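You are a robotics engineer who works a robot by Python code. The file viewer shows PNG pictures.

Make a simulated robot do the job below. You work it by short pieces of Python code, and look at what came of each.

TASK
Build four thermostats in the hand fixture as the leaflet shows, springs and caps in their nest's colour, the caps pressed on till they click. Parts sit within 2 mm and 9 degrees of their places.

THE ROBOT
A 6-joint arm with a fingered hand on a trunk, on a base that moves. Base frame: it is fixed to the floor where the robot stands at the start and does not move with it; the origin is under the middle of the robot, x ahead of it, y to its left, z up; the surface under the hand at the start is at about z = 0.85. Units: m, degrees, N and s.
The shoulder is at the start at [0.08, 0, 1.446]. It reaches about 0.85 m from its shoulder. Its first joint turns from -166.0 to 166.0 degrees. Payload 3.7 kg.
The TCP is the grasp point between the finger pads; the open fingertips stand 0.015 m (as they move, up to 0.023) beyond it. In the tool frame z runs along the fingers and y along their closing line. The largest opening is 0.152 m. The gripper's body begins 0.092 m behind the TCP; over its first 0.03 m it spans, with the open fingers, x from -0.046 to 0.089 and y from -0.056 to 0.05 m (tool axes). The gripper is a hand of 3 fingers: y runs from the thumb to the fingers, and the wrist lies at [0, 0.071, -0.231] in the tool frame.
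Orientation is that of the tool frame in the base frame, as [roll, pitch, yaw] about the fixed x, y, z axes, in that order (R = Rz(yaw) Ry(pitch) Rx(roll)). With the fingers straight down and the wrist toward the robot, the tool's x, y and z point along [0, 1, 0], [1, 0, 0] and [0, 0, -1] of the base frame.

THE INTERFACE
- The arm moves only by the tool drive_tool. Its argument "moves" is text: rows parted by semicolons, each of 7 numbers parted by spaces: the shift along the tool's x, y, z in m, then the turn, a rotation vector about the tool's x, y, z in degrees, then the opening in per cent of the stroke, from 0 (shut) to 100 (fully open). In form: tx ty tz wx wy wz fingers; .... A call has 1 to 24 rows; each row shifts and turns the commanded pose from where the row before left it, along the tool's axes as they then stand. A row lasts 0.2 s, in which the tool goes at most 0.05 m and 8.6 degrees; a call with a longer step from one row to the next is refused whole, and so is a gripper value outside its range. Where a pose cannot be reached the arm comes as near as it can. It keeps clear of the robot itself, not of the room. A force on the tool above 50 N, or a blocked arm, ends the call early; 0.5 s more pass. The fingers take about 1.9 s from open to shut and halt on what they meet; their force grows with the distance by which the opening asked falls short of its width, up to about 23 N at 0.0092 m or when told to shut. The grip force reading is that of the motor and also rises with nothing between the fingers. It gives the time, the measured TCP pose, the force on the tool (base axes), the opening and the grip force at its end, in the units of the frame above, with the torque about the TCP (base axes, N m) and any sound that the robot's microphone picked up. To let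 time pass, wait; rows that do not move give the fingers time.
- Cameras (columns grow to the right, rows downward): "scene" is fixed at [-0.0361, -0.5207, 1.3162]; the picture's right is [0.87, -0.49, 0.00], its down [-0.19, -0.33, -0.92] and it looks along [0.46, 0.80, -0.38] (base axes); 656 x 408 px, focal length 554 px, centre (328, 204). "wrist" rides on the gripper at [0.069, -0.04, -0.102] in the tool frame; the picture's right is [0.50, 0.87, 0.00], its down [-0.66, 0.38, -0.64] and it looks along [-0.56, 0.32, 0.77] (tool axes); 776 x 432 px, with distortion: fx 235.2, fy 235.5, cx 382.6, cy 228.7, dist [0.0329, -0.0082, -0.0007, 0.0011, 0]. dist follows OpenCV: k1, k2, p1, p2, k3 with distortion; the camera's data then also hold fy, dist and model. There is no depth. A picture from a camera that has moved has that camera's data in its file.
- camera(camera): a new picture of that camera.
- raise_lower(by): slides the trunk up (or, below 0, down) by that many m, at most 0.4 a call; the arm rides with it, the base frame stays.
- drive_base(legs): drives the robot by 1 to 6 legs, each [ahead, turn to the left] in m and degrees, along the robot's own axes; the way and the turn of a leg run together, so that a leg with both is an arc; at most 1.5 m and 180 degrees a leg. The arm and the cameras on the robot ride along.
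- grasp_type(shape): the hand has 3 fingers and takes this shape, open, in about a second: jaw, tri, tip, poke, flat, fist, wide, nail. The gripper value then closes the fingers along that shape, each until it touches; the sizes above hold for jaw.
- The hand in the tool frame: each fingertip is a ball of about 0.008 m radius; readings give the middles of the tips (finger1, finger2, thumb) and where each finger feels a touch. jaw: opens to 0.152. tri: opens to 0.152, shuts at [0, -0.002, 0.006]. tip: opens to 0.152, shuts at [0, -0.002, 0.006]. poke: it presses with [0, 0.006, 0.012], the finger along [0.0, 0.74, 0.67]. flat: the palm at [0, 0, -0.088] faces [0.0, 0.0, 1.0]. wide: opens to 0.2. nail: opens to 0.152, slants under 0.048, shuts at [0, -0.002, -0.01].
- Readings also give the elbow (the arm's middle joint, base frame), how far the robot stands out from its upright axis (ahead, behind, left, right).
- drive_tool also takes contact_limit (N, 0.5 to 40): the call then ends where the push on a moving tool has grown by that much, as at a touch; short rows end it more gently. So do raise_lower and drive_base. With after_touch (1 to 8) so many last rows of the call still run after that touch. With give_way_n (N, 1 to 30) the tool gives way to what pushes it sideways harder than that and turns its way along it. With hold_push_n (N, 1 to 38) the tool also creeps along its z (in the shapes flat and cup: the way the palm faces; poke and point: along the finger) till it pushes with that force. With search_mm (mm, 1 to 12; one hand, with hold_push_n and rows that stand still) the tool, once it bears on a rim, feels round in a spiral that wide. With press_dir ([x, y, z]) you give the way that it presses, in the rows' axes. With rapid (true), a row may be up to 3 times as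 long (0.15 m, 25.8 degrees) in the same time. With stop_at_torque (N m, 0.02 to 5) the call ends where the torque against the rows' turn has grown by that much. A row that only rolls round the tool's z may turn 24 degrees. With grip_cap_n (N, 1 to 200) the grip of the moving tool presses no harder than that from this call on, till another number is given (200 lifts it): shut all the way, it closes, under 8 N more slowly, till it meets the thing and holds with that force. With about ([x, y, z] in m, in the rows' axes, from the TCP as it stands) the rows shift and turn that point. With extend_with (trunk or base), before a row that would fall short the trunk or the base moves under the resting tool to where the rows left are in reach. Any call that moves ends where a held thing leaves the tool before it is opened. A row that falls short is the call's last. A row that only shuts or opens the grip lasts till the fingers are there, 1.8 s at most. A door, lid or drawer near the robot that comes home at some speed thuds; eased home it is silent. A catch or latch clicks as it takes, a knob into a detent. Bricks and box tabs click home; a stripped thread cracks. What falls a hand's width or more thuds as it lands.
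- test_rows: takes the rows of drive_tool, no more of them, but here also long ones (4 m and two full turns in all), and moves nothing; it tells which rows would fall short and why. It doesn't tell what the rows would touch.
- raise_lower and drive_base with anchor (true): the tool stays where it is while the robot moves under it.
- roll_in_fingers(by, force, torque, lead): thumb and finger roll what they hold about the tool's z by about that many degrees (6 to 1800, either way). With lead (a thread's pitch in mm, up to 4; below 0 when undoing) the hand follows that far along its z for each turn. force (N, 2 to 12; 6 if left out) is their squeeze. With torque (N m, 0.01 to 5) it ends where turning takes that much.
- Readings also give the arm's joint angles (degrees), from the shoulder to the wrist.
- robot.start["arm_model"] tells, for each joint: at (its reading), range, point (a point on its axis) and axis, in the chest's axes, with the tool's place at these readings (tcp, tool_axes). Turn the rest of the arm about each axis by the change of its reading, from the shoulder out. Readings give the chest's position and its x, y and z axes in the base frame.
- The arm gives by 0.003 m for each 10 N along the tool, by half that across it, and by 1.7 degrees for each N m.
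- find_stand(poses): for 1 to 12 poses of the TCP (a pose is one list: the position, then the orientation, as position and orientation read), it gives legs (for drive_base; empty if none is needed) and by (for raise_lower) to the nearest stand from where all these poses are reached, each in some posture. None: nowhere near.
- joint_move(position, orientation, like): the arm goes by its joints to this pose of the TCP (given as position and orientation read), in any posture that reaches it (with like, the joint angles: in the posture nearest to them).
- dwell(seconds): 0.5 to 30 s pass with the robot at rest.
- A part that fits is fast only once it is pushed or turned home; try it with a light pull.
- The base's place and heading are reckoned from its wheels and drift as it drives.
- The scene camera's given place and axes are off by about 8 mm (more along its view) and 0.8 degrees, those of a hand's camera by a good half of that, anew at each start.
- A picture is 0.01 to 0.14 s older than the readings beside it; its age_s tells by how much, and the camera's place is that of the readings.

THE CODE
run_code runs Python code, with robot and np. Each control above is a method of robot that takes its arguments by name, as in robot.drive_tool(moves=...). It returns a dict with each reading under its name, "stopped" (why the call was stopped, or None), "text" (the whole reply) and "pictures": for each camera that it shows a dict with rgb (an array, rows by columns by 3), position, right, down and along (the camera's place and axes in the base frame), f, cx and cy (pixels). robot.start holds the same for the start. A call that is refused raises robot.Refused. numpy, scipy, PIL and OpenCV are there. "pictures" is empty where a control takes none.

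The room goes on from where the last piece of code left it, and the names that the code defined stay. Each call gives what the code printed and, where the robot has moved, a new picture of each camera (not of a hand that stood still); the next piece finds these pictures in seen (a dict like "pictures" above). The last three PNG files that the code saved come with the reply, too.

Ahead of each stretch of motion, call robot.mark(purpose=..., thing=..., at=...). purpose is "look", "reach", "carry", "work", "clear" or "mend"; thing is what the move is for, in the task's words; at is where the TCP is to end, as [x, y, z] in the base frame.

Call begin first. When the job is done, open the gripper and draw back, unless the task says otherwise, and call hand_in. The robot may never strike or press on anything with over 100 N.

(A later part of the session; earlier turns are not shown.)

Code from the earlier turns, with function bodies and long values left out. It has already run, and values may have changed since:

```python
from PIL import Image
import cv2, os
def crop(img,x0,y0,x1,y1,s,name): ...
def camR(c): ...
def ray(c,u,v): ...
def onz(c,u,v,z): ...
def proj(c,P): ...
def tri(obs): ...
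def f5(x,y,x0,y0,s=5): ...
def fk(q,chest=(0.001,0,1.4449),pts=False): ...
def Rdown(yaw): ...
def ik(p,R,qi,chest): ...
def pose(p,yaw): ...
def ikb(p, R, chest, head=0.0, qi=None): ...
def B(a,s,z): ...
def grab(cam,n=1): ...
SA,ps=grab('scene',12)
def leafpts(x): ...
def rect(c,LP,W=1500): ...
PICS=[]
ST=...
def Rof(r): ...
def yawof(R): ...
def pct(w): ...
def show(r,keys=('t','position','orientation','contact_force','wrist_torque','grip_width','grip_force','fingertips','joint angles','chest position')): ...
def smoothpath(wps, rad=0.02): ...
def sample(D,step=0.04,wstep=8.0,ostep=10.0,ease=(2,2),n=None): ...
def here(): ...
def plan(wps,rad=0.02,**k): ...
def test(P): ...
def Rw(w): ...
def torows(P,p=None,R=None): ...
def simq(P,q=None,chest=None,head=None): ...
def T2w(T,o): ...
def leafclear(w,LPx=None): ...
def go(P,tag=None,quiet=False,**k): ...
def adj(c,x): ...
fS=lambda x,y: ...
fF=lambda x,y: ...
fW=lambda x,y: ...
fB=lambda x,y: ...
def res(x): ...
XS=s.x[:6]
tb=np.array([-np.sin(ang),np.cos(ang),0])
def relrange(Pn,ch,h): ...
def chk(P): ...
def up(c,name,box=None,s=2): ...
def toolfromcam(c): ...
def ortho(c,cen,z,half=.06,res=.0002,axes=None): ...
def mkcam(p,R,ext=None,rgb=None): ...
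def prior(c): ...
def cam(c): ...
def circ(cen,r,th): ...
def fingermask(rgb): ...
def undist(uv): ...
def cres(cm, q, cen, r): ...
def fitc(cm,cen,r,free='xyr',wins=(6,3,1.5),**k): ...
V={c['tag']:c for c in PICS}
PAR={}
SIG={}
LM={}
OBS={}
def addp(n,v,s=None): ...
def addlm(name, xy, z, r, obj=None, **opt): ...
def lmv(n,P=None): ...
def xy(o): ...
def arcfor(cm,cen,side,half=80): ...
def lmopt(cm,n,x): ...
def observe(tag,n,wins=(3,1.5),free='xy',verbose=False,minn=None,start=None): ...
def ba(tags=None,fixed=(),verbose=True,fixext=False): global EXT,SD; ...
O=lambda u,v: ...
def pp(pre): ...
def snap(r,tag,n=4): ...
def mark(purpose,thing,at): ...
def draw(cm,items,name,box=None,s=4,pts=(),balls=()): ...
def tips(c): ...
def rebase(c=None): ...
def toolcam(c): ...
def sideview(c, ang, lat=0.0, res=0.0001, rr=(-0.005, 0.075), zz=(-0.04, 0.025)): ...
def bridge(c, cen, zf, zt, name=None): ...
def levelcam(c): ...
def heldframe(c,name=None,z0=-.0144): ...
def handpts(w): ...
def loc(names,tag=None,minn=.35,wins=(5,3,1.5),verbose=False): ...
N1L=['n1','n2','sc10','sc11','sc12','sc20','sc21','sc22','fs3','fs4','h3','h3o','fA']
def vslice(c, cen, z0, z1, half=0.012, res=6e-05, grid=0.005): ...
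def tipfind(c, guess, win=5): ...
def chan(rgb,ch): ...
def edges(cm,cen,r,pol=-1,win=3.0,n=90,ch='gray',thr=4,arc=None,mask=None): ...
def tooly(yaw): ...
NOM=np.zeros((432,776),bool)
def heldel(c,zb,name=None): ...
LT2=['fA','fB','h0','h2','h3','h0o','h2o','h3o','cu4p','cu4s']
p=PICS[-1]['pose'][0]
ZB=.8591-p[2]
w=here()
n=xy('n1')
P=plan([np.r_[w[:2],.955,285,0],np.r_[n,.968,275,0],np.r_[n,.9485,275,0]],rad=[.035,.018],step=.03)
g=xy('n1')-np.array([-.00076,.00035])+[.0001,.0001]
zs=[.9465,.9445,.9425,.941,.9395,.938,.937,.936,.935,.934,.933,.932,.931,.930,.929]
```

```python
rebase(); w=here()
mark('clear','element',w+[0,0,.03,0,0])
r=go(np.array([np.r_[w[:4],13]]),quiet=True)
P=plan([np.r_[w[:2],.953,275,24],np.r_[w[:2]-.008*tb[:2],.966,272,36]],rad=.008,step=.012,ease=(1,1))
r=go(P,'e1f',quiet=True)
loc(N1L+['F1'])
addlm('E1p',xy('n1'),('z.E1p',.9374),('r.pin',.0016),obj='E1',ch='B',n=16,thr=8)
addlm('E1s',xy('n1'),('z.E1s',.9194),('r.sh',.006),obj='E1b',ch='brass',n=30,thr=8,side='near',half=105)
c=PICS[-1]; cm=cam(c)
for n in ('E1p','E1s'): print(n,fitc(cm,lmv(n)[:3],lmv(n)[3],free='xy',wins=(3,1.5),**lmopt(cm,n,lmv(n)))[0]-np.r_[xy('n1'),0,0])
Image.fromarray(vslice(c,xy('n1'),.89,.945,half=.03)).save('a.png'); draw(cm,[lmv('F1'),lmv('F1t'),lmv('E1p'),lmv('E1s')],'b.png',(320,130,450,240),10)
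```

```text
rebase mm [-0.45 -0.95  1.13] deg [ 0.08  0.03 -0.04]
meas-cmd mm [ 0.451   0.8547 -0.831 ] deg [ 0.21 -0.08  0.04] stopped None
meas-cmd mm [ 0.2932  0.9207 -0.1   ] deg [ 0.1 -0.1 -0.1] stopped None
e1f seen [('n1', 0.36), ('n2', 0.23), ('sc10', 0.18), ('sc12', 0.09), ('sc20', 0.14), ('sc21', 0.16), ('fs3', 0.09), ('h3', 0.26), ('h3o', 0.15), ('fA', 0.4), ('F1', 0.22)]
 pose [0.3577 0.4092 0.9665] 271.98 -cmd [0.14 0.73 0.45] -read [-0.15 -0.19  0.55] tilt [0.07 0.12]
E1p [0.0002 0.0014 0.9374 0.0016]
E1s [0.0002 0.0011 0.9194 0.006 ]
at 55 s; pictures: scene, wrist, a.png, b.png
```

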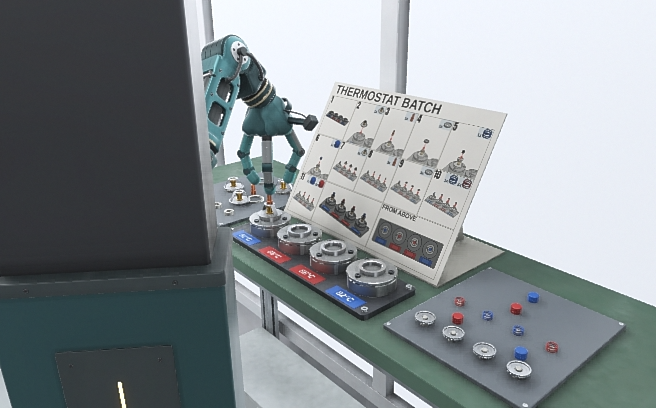

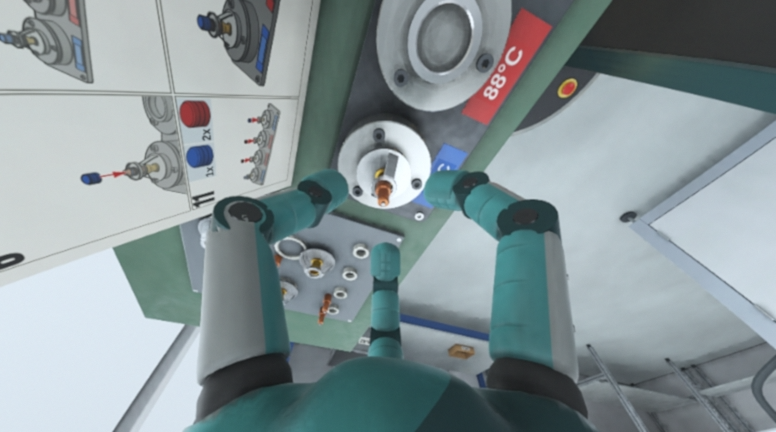

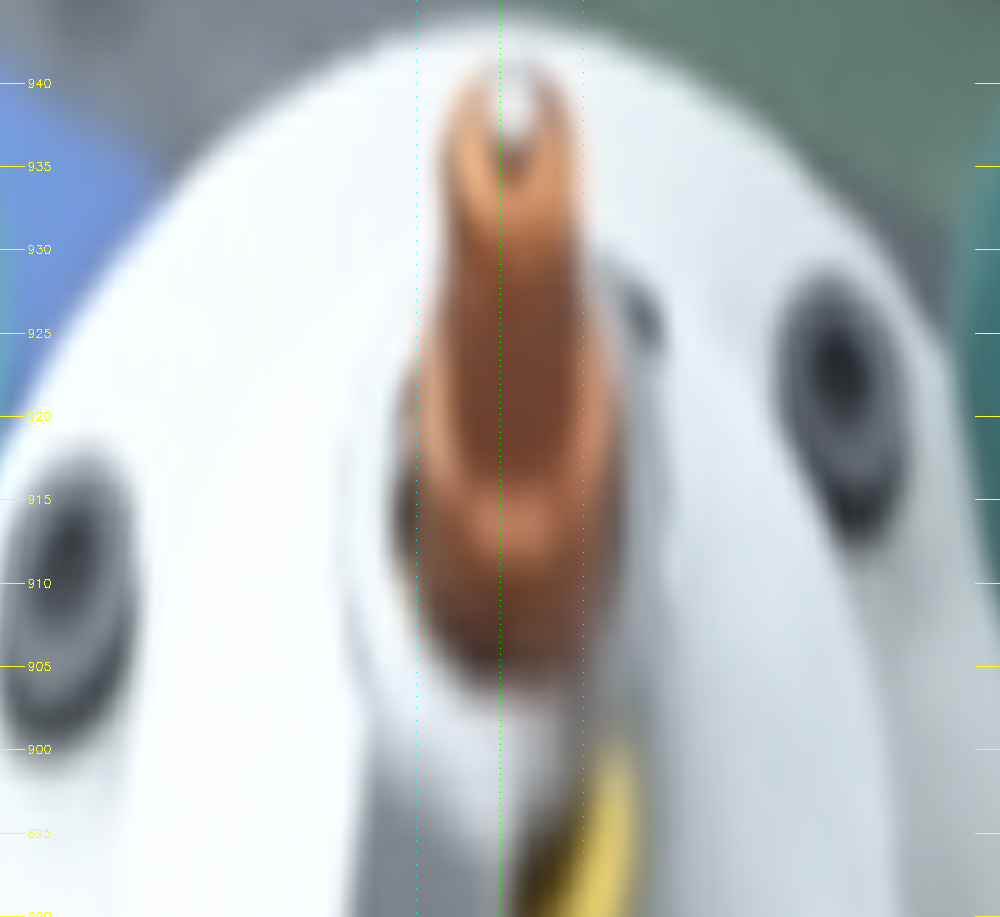

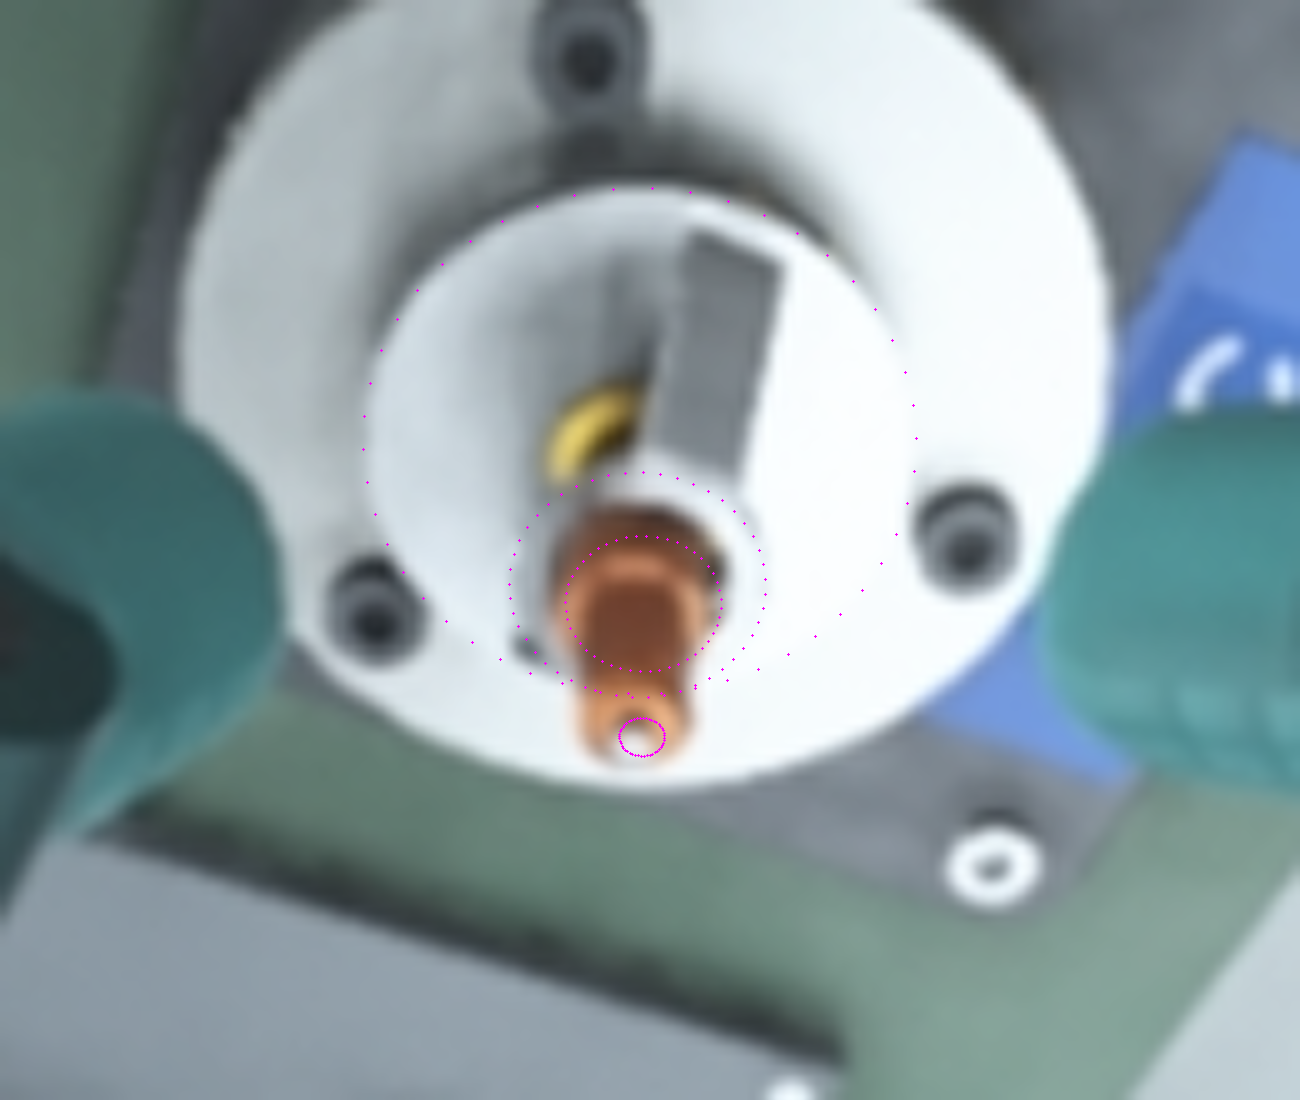

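```python
PAR['z.E1p']=.9383; PAR['z.E1s']=.9203; SIG['z.E1p']=(.9383,.0006); SIG['z.E1s']=(.9203,.0006)
observe('e1f','E1p'); observe('e1f','E1s'); ba(verbose=False); pp(['E1','F1','n1','z.E1','z.F'])
rebase()
cm=cam(V['start']); D0={}
for n,uv,t in [('d2',fB(182,66),'start'),('d3',fB(190,357),'start'),('d1',(302.5,11),'n4a')]: D0[n]=onz(cam(V[t]),*uv,.870)[:2]
D0['d4']=2*D0['d3']-D0['d2']; print(D0)
P=plan([np.r_[B(.425,-.06,.966),222,70],np.r_[D0['d4'],.93,208,100]],rad=.08,step=.045)
assert chk(P)
mark('reach','valve disc',np.r_[D0['d4'],.875])
r=go(P,'rt1')
c=PICS[-1]; up(c,'a.png',(240,100,540,330),5)
Image.fromarray(ortho(cam(c),B(.48,-.155,0),.868,.125,.0002)).save('b.png')
```

```text
n1.x 354.52±0.28; n1.y 415.86±0.28; F1.x 354.66±0.38; F1.y 416.50±0.56; z.F 895.17±1.34; z.Ft 916.20±0.00; E1.x 354.88±0.41; E1.y 416.82±0.49; z.E1p 938.24±0.60; E1b.x 354.97±0.38; E1b.y 416.57±0.44; z.E1s 920.32±0.59
rebase mm [0.14 0.73 0.46] deg [ 0.12 -0.07 -0.02]
{'d2': array([ 0.4206, -0.0417]), 'd3': array([ 0.4295, -0.0906]), 'd1': array([0.4113, 0.0079]), 'd4': array([ 0.4384, -0.1396])}
rows 15 ik err 0.0 q min [  25.   -6.   87.  -25.  -99. -168.] max [ 112.   25.  139.  -10.  -74. -151.] leaf 0.079
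t: 58.4
position: [0.4362, -0.1413, 0.9291]
orientation: [-179.8, 0.0, -152.1]
contact_force: [-0.5, -0.6, -0.3]
wrist_torque: [0.03, 0.0, 0.0]
grip_width: 0.1473
grip_force: 0.1
shape: jaw
fingertips: [[0.0736, 0.0426, 0.0057], [-0.0734, 0.0426, 0.0059], [0.0003, -0.0827, 0.0061]]
joint angles: [112.2, 25.0, 0.0, 87.6, -10.3, -73.8, -164.9]
elbow: [0.2266, 0.1061, 1.0936]
joints allow a turn about the tool's z of: [110.0, 0.0]
trunk travel left (down, up): [-0.747, 0.093]
robot x, y, heading: [0.0723, 0.1652, 65.5]
stands out: [0.268, 0.268, 0.304, 0.534]
chest position: [0.0729, 0.1623, 1.3868]
chest axes: [[0.4126, 0.9109, 0.0], [-0.9109, 0.4126, 0.0001], [0.0001, 0.0, 1.0]]
meas-cmd mm [-2.1511 -1.6895 -0.9   ] deg [-0.18 -0.09 -0.1 ] stopped None
at 58 s; pictures: scene, wrist, a.png, b.png
```

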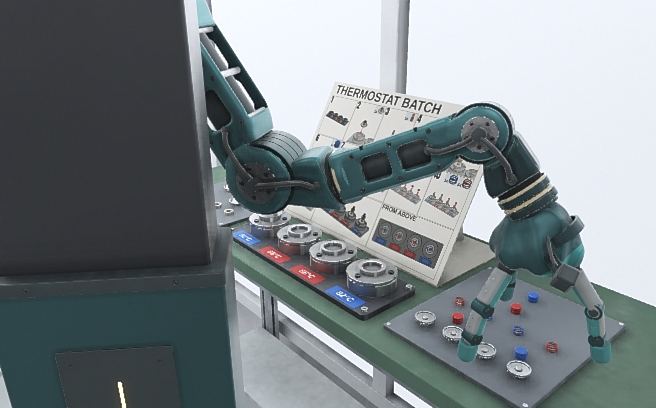

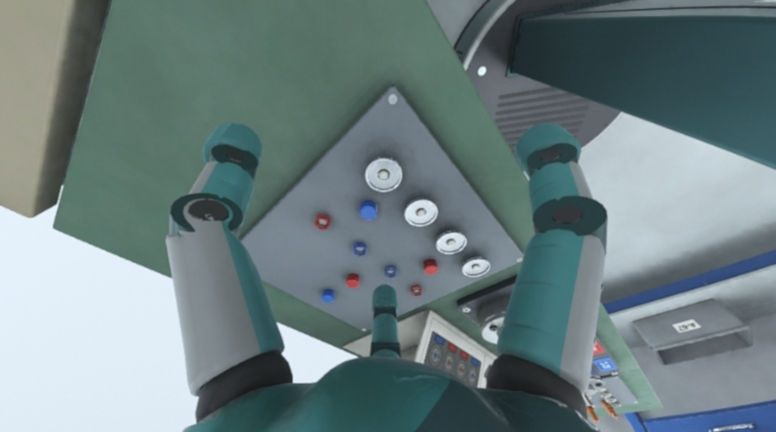

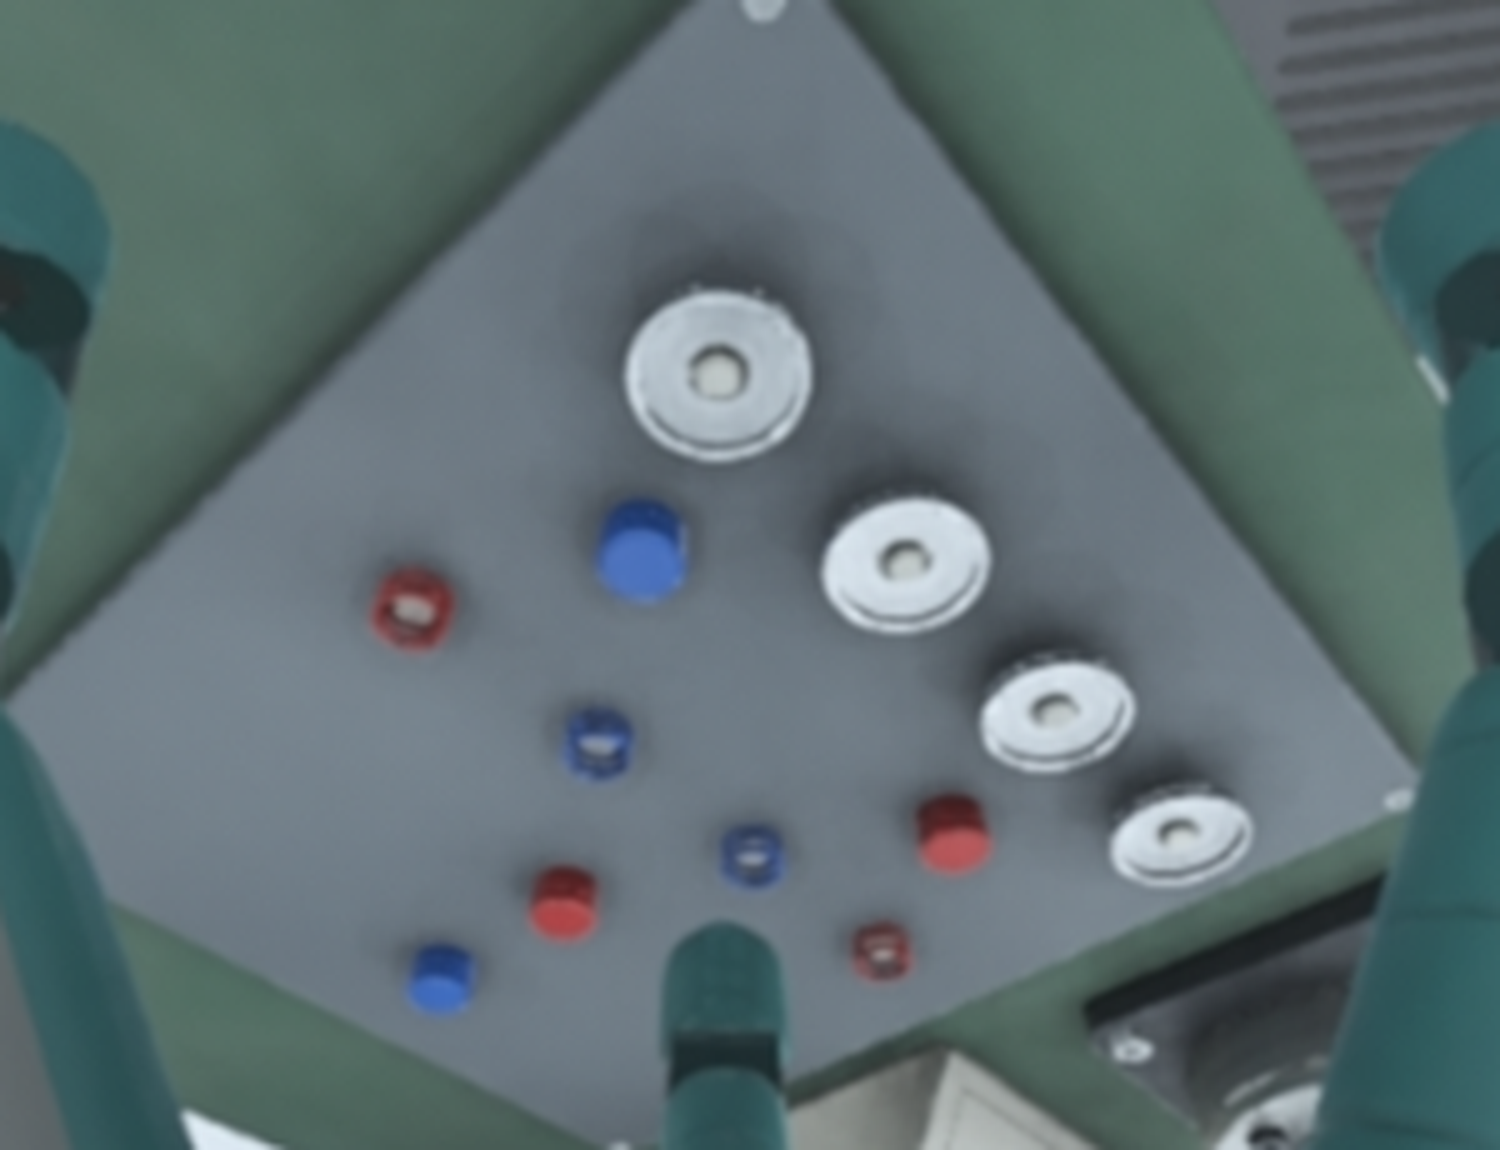

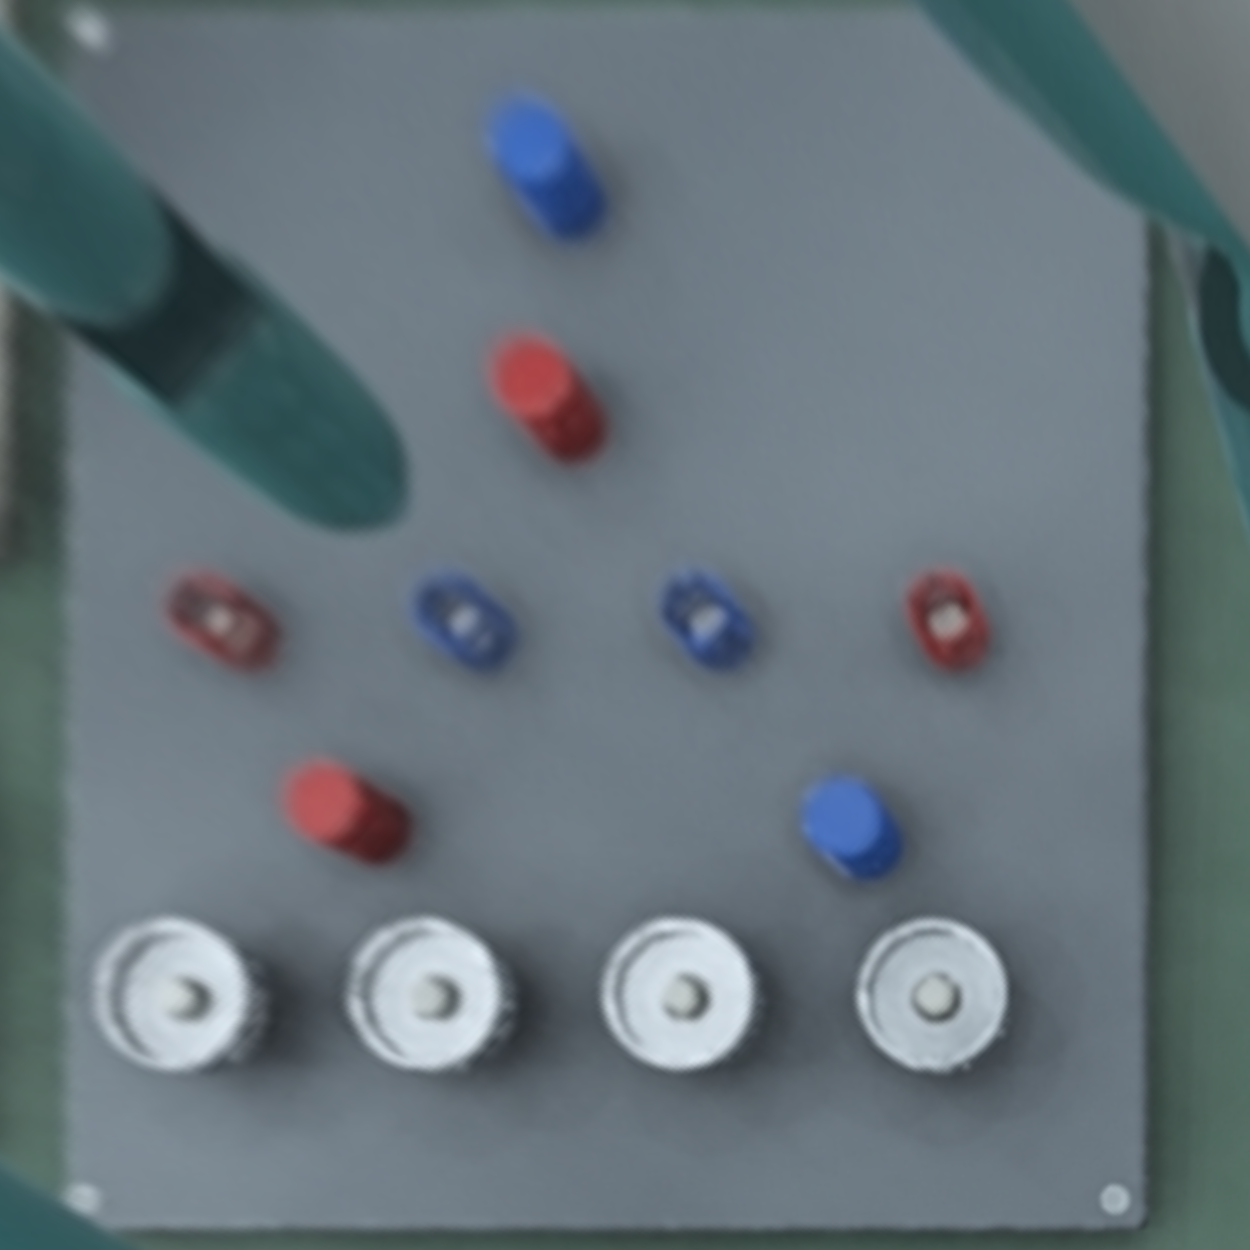

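```python
cm=cam(V['rt1']); fA_=lambda x,y:f5(x,y,240,100)
for k in [k for k in OBS if k[1].startswith(('cap','sB','sR','d'))]: OBS.pop(k)
SIG.pop('z.capbot',None)
TP={'capB1':((440,989),('start',fB(941,478))),'capR1':((563,917),('start',fB(769,416))),'capR2':((954,848),('n4a',(236.5,30))),'capB2':((641,563),('start',fB(351,525))),'d2':((1056,711),('start',fB(182,66))),'d3':((905,563),('start',fB(190,357))),'sB1':((752,857),('start',fB(617,247))),'sB2':((598,744),('start',fB(547,468))),'sR2':((412,608),('start',fB(499,622)))}
for n,(a,(t,b)) in TP.items(): print(n,tri([(cm,*fA_(*a)),(cam(V[t]),*b)]))
PAR['z.captop']=.8715; PAR['z.capbot']=.859; PAR['z.speg']=.867; PAR['z.disc']=.8715; PAR['r.disc']=.0152
for n in ('capB1','capR1','capR2','capB2'): PAR[n+'.x'],PAR[n+'.y']=onz(cm,*fA_(*TP[n][0]),.8715)[:2]
for n,uv in dict(d1=(1180,833),d2=(1056,711),d3=(905,563),d4=(718,375)).items():
    PAR[n+'.x'],PAR[n+'.y']=onz(cm,*fA_(*uv),.8695)[:2]
ims=[vslice(V['rt1'],xy(n),.85,.89,half=.02,res=.0001) for n in ('d1','d2','capR2')]+[vslice(V['rt1'],onz(cm,*fA_(598,744),.867),.85,.89,half=.02,res=.0001)]
SC=adj(SA,XS)
a=cv2.resize(SA['rgb'][285:385,405:565],None,fx=10,fy=10,interpolation=cv2.INTER_CUBIC)
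Image.fromarray(np.vstack([np.hstack(ims)[:,:1600],a])).save('a.png')
```

```text
capB1 (array([ 0.5927, -0.0278,  0.866 ]), [array([-0.2,  0.1]), array([-0.2, -0.4])])
capR1 (array([ 0.5462, -0.0369,  0.8671]), [array([-0.3,  0.1]), array([-0.2, -0.4])])
capR2 (array([ 0.4551, -0.0118,  0.8671]), [array([-0.1,  0.1]), array([ 0.2, -0.2])])
capB2 (array([ 0.4708, -0.1142,  0.8665]), [array([-0.1,  0. ]), array([-0.1, -0.1])])
d2 (array([ 0.4197, -0.0419,  0.8686]), [array([-0.3, -0. ]), array([-0.6, -0.6])])
d3 (array([ 0.429 , -0.091 ,  0.8692]), [array([-0.2,  0. ]), array([-0.2, -0.2])])
sB1 (array([ 0.4991, -0.0269,  0.8616]), [array([-0.2,  0. ]), array([-0.3, -0.5])])
sB2 (array([ 0.5081, -0.0764,  0.8618]), [array([-0.2,  0.1]), array([-0.2, -0.3])])
sR2 (array([ 0.5174, -0.1258,  0.8618]), [array([-0.3,  0.1]), array([-0.2, -0.3])])
at 58 s; pictures: a.png
```

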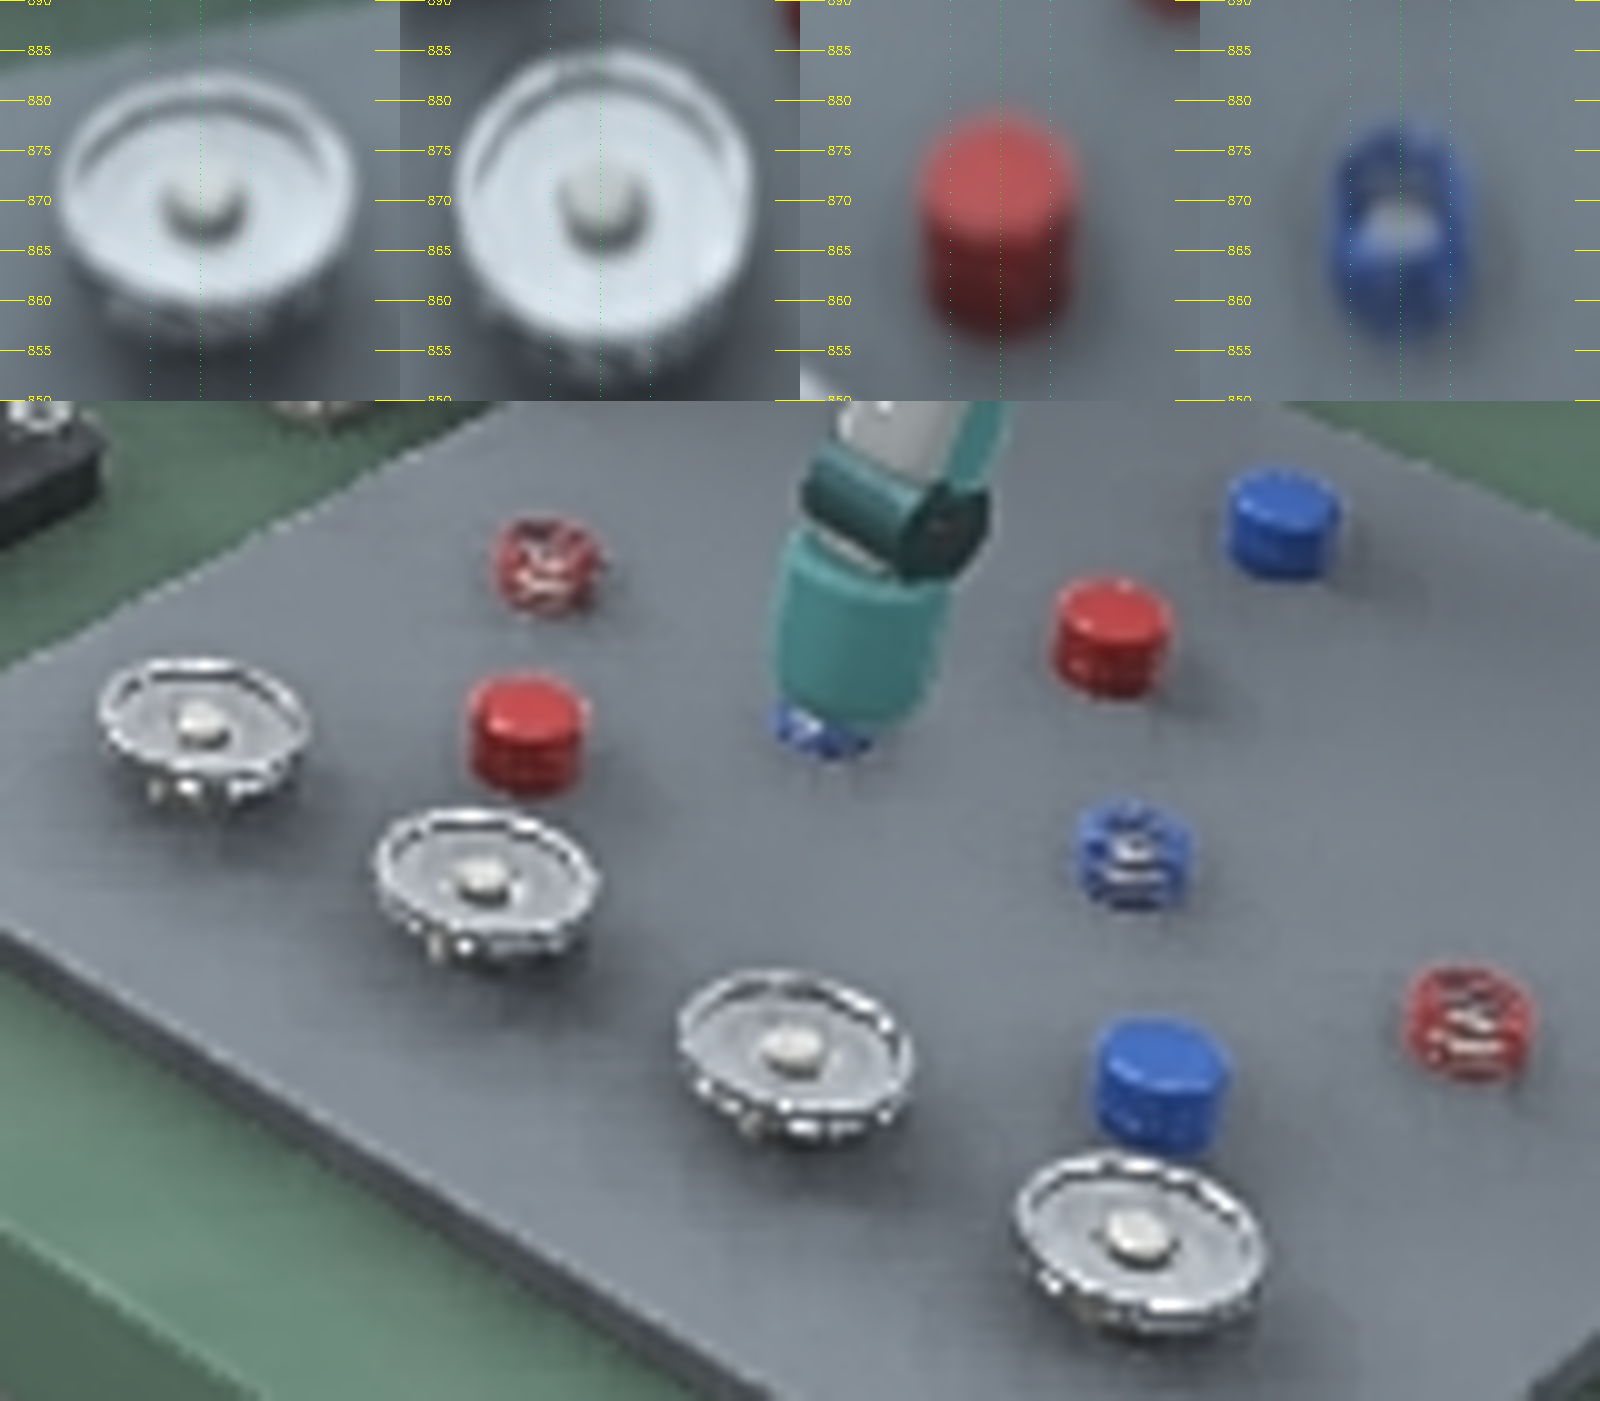

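```python
PAR['z.captop']=.8668; PAR['z.capbot']=.857; PAR['z.speg']=.8617; PAR['z.disc']=.870; PAR['r.disc']=.0152
for n in ('capB1','capR1','capR2','capB2'): PAR[n+'.x'],PAR[n+'.y']=onz(cm,*fA_(*TP[n][0]),.8668)[:2]
for n,uv in dict(d1=(1180,833),d2=(1056,711),d3=(905,563),d4=(718,375)).items():
    PAR[n+'.x'],PAR[n+'.y']=onz(cm,*fA_(*uv),.8685)[:2]
    addlm(n+'peg',xy(n),('z.dpeg',.869),('r.dpeg',.0037),n=20,thr=8,pol=-1,side='near',half=110)
for n,uv,chn in [('sB1',(752,857),'blue'),('sB2',(598,744),'blue'),('sR2',(412,608),'red'),('sR1',(881,952),'red')]:
    p=onz(cm,*fA_(*uv),.8617)[:2]; PAR[n+'peg.x'],PAR[n+'peg.y']=p
    addlm(n+'t',p,('z.sptop',.865),('r.sp',.0072),obj=n,side='far',n=24,ch=chn,thr=6)
    addlm(n+'b',p,('z.spbot',.858),('r.sp',.0072),obj=n,side='near',n=24,ch=chn,thr=6)
addp('z.tray2',.857,.003)
for n in ('tscr','tscr2','tscr3'): LM[n]['k']=(n+'.x',n+'.y','z.tray2','r.ts')
addlm('tscr4',onz(cm,392.3,99.5,.857)[:2],('z.tray2',.857),('r.ts',.0032),n=16,thr=5)
PAR['tscr.x'],PAR['tscr.y']=onz(cam(V['n4a']),383.5,2.5,.857)[:2]
RT=[f'{c}{s}' for c in ('capB1','capR1','capR2','capB2','sB1','sB2','sR1','sR2') for s in 'tb']+['d1','d2','d3','d4','d1peg','d2peg','d3peg','d4peg','tscr','tscr2','tscr3','tscr4','fs1']
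for rep in range(3):
    for t in ('rt1','start','leaf','n4a'):
        for n in RT:
            OBS.pop((t,n),None); observe(t,n,wins=(3,1.5) if rep==0 else (1.5,),minn=.6)
            if rep==2 and (t,n) in OBS and np.sqrt(np.mean(cres(cam(V[t]),OBS[(t,n)][0],lmv(n)[:3],lmv(n)[3])**2))>.7: OBS.pop((t,n))
    ba(verbose=rep==2)
pp(['cap','sB','sR','d','z.cap','r.cap','z.sp','r.sp','z.d','r.d','z.tray'])
draw(cam(V['rt1']),[lmv(n) for n in RT],'a.png',(305,145,500,310),7)
```

```text
ext [ -1.42  -0.42 -11.61  -5.68  -1.14  -7.99] sd [0.29 0.31 0.32 0.55 0.6  0.61]
  e1a [ 0.26  0.21  0.39 -0.83 -0.45 -0.42]
  e1b [-0.51 -0.52  0.01  0.31  0.77 -0.2 ]
  e1c [ 0.25  0.21 -0.28  0.19  1.17 -0.71]
  e1d [ 0.41 -0.18  0.51  0.23 -0.04  1.03]
  e1e [ 0.12 -0.64  0.37 -0.35  0.14 -0.57]
  e1f [-0.28  0.23  0.84 -0.18  0.22  1.13]
  fC1 [-0.31  0.19 -0.52  1.7  -1.69  0.81]
  fC2 [ 0.38 -0.09 -0.14 -0.54  0.08  0.49]
  fC3 [ 0.21  0.58  0.27  0.39 -0.46  0.07]
  fC4 [ 0.17 -0.81  0.21 -1.46  0.31 -0.7 ]
  fC7 [-0.14 -0.15  0.05  0.24  0.17  0.08]
  leaf [-0.04  0.08  0.19 -1.08 -0.52  0.66]
  lt1 [-0.28  0.4  -0.56 -0.65  0.25 -0.1 ]
  n1a [ 0.19  0.07 -0.06 -0.18  0.01  0.98]
  n1b [-0.4   0.4  -0.55  0.34 -0.28 -0.51]
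  n1c [-0.02  0.   -0.06  0.13  0.01 -0.  ]
  n1d [ 0.06 -0.1  -0.39  0.1  -0.4  -1.86]
  n4a [-0.14  0.2  -0.39  0.15  0.22  0.11]
  rt1 [ 0.08  0.01  0.38  1.53 -0.06  0.43]
  start [ 0.03 -0.07 -0.16 -0.34  0.24 -0.57]
worst [('rt1', 'd3peg', 0.6), ('fC4', 'h3', 0.56), ('lt1', 'fBtopo', 0.55), ('fC2', 'h3', 0.53), ('lt1', 'cu3s', 0.49), ('fC3', 'h3', 0.46), ('fC1', 'cu1s', 0.45), ('e1f', 'fA', 0.41)]
z.tray 858.18±0.99; capB1.x 592.40±0.53; capB1.y -28.05±0.43; z.captop 868.73±0.56; r.cap 7.82±0.04; z.capbot 859.09±0.58; capR1.x 545.97±0.46; capR1.y -37.15±0.40; capR2.x 454.93±0.36; capR2.y -12.07±0.38; capB2.x 470.59±0.41; capB2.y -114.73±0.38; sB1peg.x 498.76±0.00; sB1peg.y -26.89±0.00; z.speg 861.70±0.00; r.speg 3.69±0.00; sB2peg.x 507.93±0.00; sB2peg.y -76.34±0.00; sR1peg.x 489.70±0.00; sR1peg.y 22.20±0.00; sR2peg.x 517.13±0.00; sR2peg.y -125.68±0.00; d1.x 410.93±0.37; d1.y 7.81±0.52; z.disc 871.54±0.60; r.disc 14.69±0.10; d2.x 420.16±0.36; d2.y -41.57±0.37; d3.x 429.24±0.39; d3.y -90.90±0.42; d4.x 438.26±0.41; d4.y -140.19±0.41; drift.x -0.51±0.44; drift.y 0.55±0.47; drift.a 1.34±1.15; d1peg.x 410.88±0.33; d1peg.y 7.73±0.38; z.dpeg 870.57±0.57; r.dpeg 3.65±0.05; d2peg.x 420.32±0.35; d2peg.y -41.38±0.36; d3peg.x 429.13±0.38; d3peg.y -90.58±0.37; d4peg.x 438.33±0.41; d4peg.y -140.38±0.40; sB1.x 498.82±0.40; sB1.y -27.16±0.38; z.sptop 867.19±0.57; r.sp 7.07±0.04; z.spbot 859.08±0.58; sB2.x 507.84±0.43; sB2.y -76.52±0.38; sR2.x 516.92±0.46; sR2.y -125.62±0.40; sR1.x 489.70±0.38; sR1.y 21.94±0.41; z.tray2 857.20±2.60
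at 58 s; pictures: a.png
```

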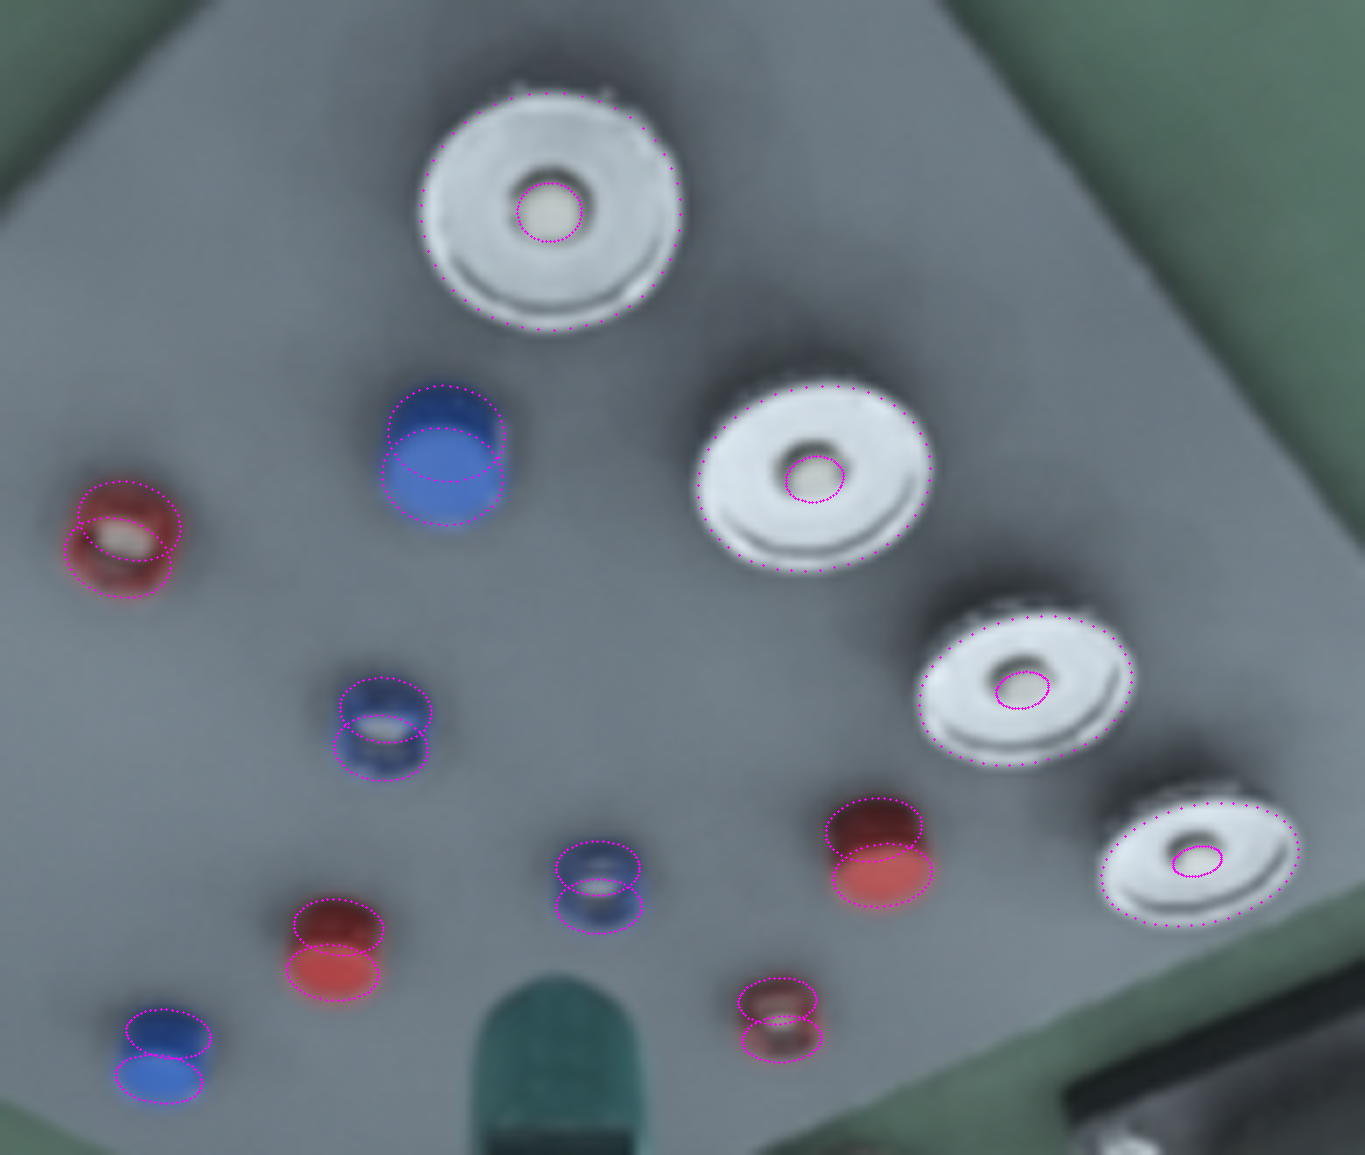

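```python
ZT=.8591
OBJ={n:(.015,.8715) for n in ('d1','d2','d3','d4')}; OBJ.update({n:(.0078,.8688) for n in ('capB1','capR1','capR2','capB2')}); OBJ.update({n:(.0072,.8672) for n in ('sB1','sB2','sR1','sR2')})
def fingerclear(p,yaw,rmid,zmid,skip,phi=(50,35),objs=None):
    objs=objs or OBJ; m=(9,None); th=np.linspace(0,2*np.pi,40)
    for ta,ph in ((30,phi[0]),(150,phi[0]),(270,phi[1])):
        a=np.radians(yaw-ta); u=np.array([np.cos(a),np.sin(a),0]); M=np.r_[p[:2],zmid]+u*rmid; d=u*np.sin(np.radians(ph))+[0,0,np.cos(np.radians(ph))]
        for n,(rr,zt) in objs.items():
            if n==skip: continue
            Q=circ(np.r_[xy(n),zt],rr,th)-M; t=np.clip(Q@d,0,.03); m=min(m,(np.linalg.norm(Q-t[:,None]*d,axis=1).min()-.010,n))
    return m
def yawrange(p):
    r=ST['r']; ch=np.array(r['chest position']); az,ok=relrange(np.array(p),ch,65.6); return az+ok[0],az+ok[-1]
for n in ('d4','d3','d2','d1'):
    lo,hi=yawrange(np.r_[xy(n),.875]); print(n,round(lo),round(hi),[(int(y),round(fingerclear(xy(n),y,.027,.8694,n)[0]*1e3,1)) for y in np.arange(np.ceil(lo/10)*10,hi+1,5)])
```

```text
d4 132 212 [(140, np.float64(-5.4)), (145, np.float64(-4.2)), (150, np.float64(-2.6)), (155, np.float64(-0.4)), (160, np.float64(2.1)), (165, np.float64(0.6)), (170, np.float64(-1.6)), (175, np.float64(-3.4)), (180, np.float64(-4.7)), (185, np.float64(-5.3)), (190, np.float64(-5.4)), (195, np.float64(-4.9)), (200, np.float64(-3.8)), (205, np.float64(-2.2)), (210, np.float64(-0.1))]
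d3 135 215 [(140, np.float64(-5.4)), (145, np.float64(-4.2)), (150, np.float64(-2.6)), (155, np.float64(-0.4)), (160, np.float64(2.1)), (165, np.float64(1.4)), (170, np.float64(-0.6)), (175, np.float64(-2.2)), (180, np.float64(-3.4)), (185, np.float64(-4.3)), (190, np.float64(-4.6)), (195, np.float64(-4.3)), (200, np.float64(-3.6)), (205, np.float64(-2.4)), (210, np.float64(-0.9)), (215, np.float64(1.1))]
d2 139 219 [(140, np.float64(-5.3)), (145, np.float64(-4.2)), (150, np.float64(-2.6)), (155, np.float64(-0.4)), (160, np.float64(2.1)), (165, np.float64(1.5)), (170, np.float64(-0.6)), (175, np.float64(-2.2)), (180, np.float64(-3.4)), (185, np.float64(-4.2)), (190, np.float64(-4.5)), (195, np.float64(-4.3)), (200, np.float64(-3.6)), (205, np.float64(-2.4)), (210, np.float64(-0.9)), (215, np.float64(1.1))]
d1 143 223 [(150, np.float64(5.8)), (155, np.float64(6.3)), (160, np.float64(3.9)), (165, np.float64(1.6)), (170, np.float64(-0.5)), (175, np.float64(-2.1)), (180, np.float64(-3.3)), (185, np.float64(-4.1)), (190, np.float64(-4.5)), (195, np.float64(-4.3)), (200, np.float64(-3.5)), (205, np.float64(-2.4)), (210, np.float64(-0.9)), (215, np.float64(1.1)), (220, np.float64(3.3))]
at 58 s; pictures: none, as the robot has not moved
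```

```python
rebase(); Y=212
g=xy('d4')-.0007*tooly(Y); print(fingerclear(g,Y,.0245,.8694,'d4'))
P=plan([np.r_[g,.895,Y,24],np.r_[g,.878,Y,22]],rad=.004,step=.009,ostep=10.5,ease=(0,2))
assert chk(P); print(P[:,[2,4]].T)
r=go(P,'d1a')
loc(RT); print('off',(xy('d4')-PICS[-1]['pose'][0][:2])*1e3)
draw(cam(PICS[-1]),[lmv('d4')],'a.png',(310,150,460,275),9,balls=tips(PICS[-1]))
```

```text
rebase mm [-2.11 -0.75  0.04] deg [ 0.04 -0.19 -0.12]
(np.float64(0.0013558724497463662), 'capB2')
rows 10 ik err 0.0 q min [ 112.   24.   78.  -10.  -73. -168.] max [ 112.   25.   87.   -8.  -63. -165.] leaf 0.155
[[ 0.9252  0.9204  0.9156  0.9108  0.906   0.9012  0.8958  0.8869  0.881   0.878 ]
 [89.5793 79.1586 68.738  58.3173 47.8966 37.4759 27.0552 23.0508 22.3503 22.    ]]
t: 60.9
position: [0.4399, -0.1404, 0.8762]
orientation: [179.8, -0.2, -148.2]
contact_force: [-0.8, -0.5, -0.5]
wrist_torque: [-0.05, 0.0, 0.02]
grip_width: 0.0363
grip_force: 7.2
shape: jaw
fingertips: [[0.0188, 0.0106, 0.0042], [-0.019, 0.01, 0.0053], [0.0004, -0.0277, 0.0054]]
joint angles: [112.3, 23.8, 0.0, 77.8, -8.4, -62.7, -167.4]
elbow: [0.224, 0.1083, 1.0891]
joints allow a turn about the tool's z of: [100.0, 0.0]
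trunk travel left (down, up): [-0.747, 0.093]
robot x, y, heading: [0.0723, 0.1652, 65.5]
stands out: [0.268, 0.268, 0.304, 0.524]
chest position: [0.0728, 0.1623, 1.3868]
chest axes: [[0.4126, 0.9109, 0.0001], [-0.9109, 0.4126, 0.0001], [0.0001, -0.0001, 1.0]]
meas-cmd mm [ 1.2647  0.3816 -1.8   ] deg [ 0.06  0.28 -0.2 ] stopped None
d1a seen [('capB1t', 0.19), ('capB1b', 0.2), ('capR1t', 0.25), ('capR1b', 0.21), ('capR2t', 0.23), ('capR2b', 0.24), ('capB2t', 0.14), ('capB2b', 0.2), ('sB2t', 0.28), ('sB2b', 0.33), ('sR1t', 0.16), ('sR1b', 0.24), ('sR2t', 0.11), ('sR2b', 0.22), ('d1', 0.1), ('d2', 0.12), ('d3', 0.1), ('d4', 0.27), ('d3peg', 0.2), ('d4peg', 0.35), ('tscr2', 0.23), ('tscr4', 0.14)]
 pose [ 0.4398 -0.1404  0.8763] 211.89 -cmd [ 1.2   0.35 -1.72] -read [-0.06 -0.03  0.08] tilt [-0.25  0.11]
off [-0.6457 -0.2083]
at 61 s; pictures: scene, wrist, a.png
```

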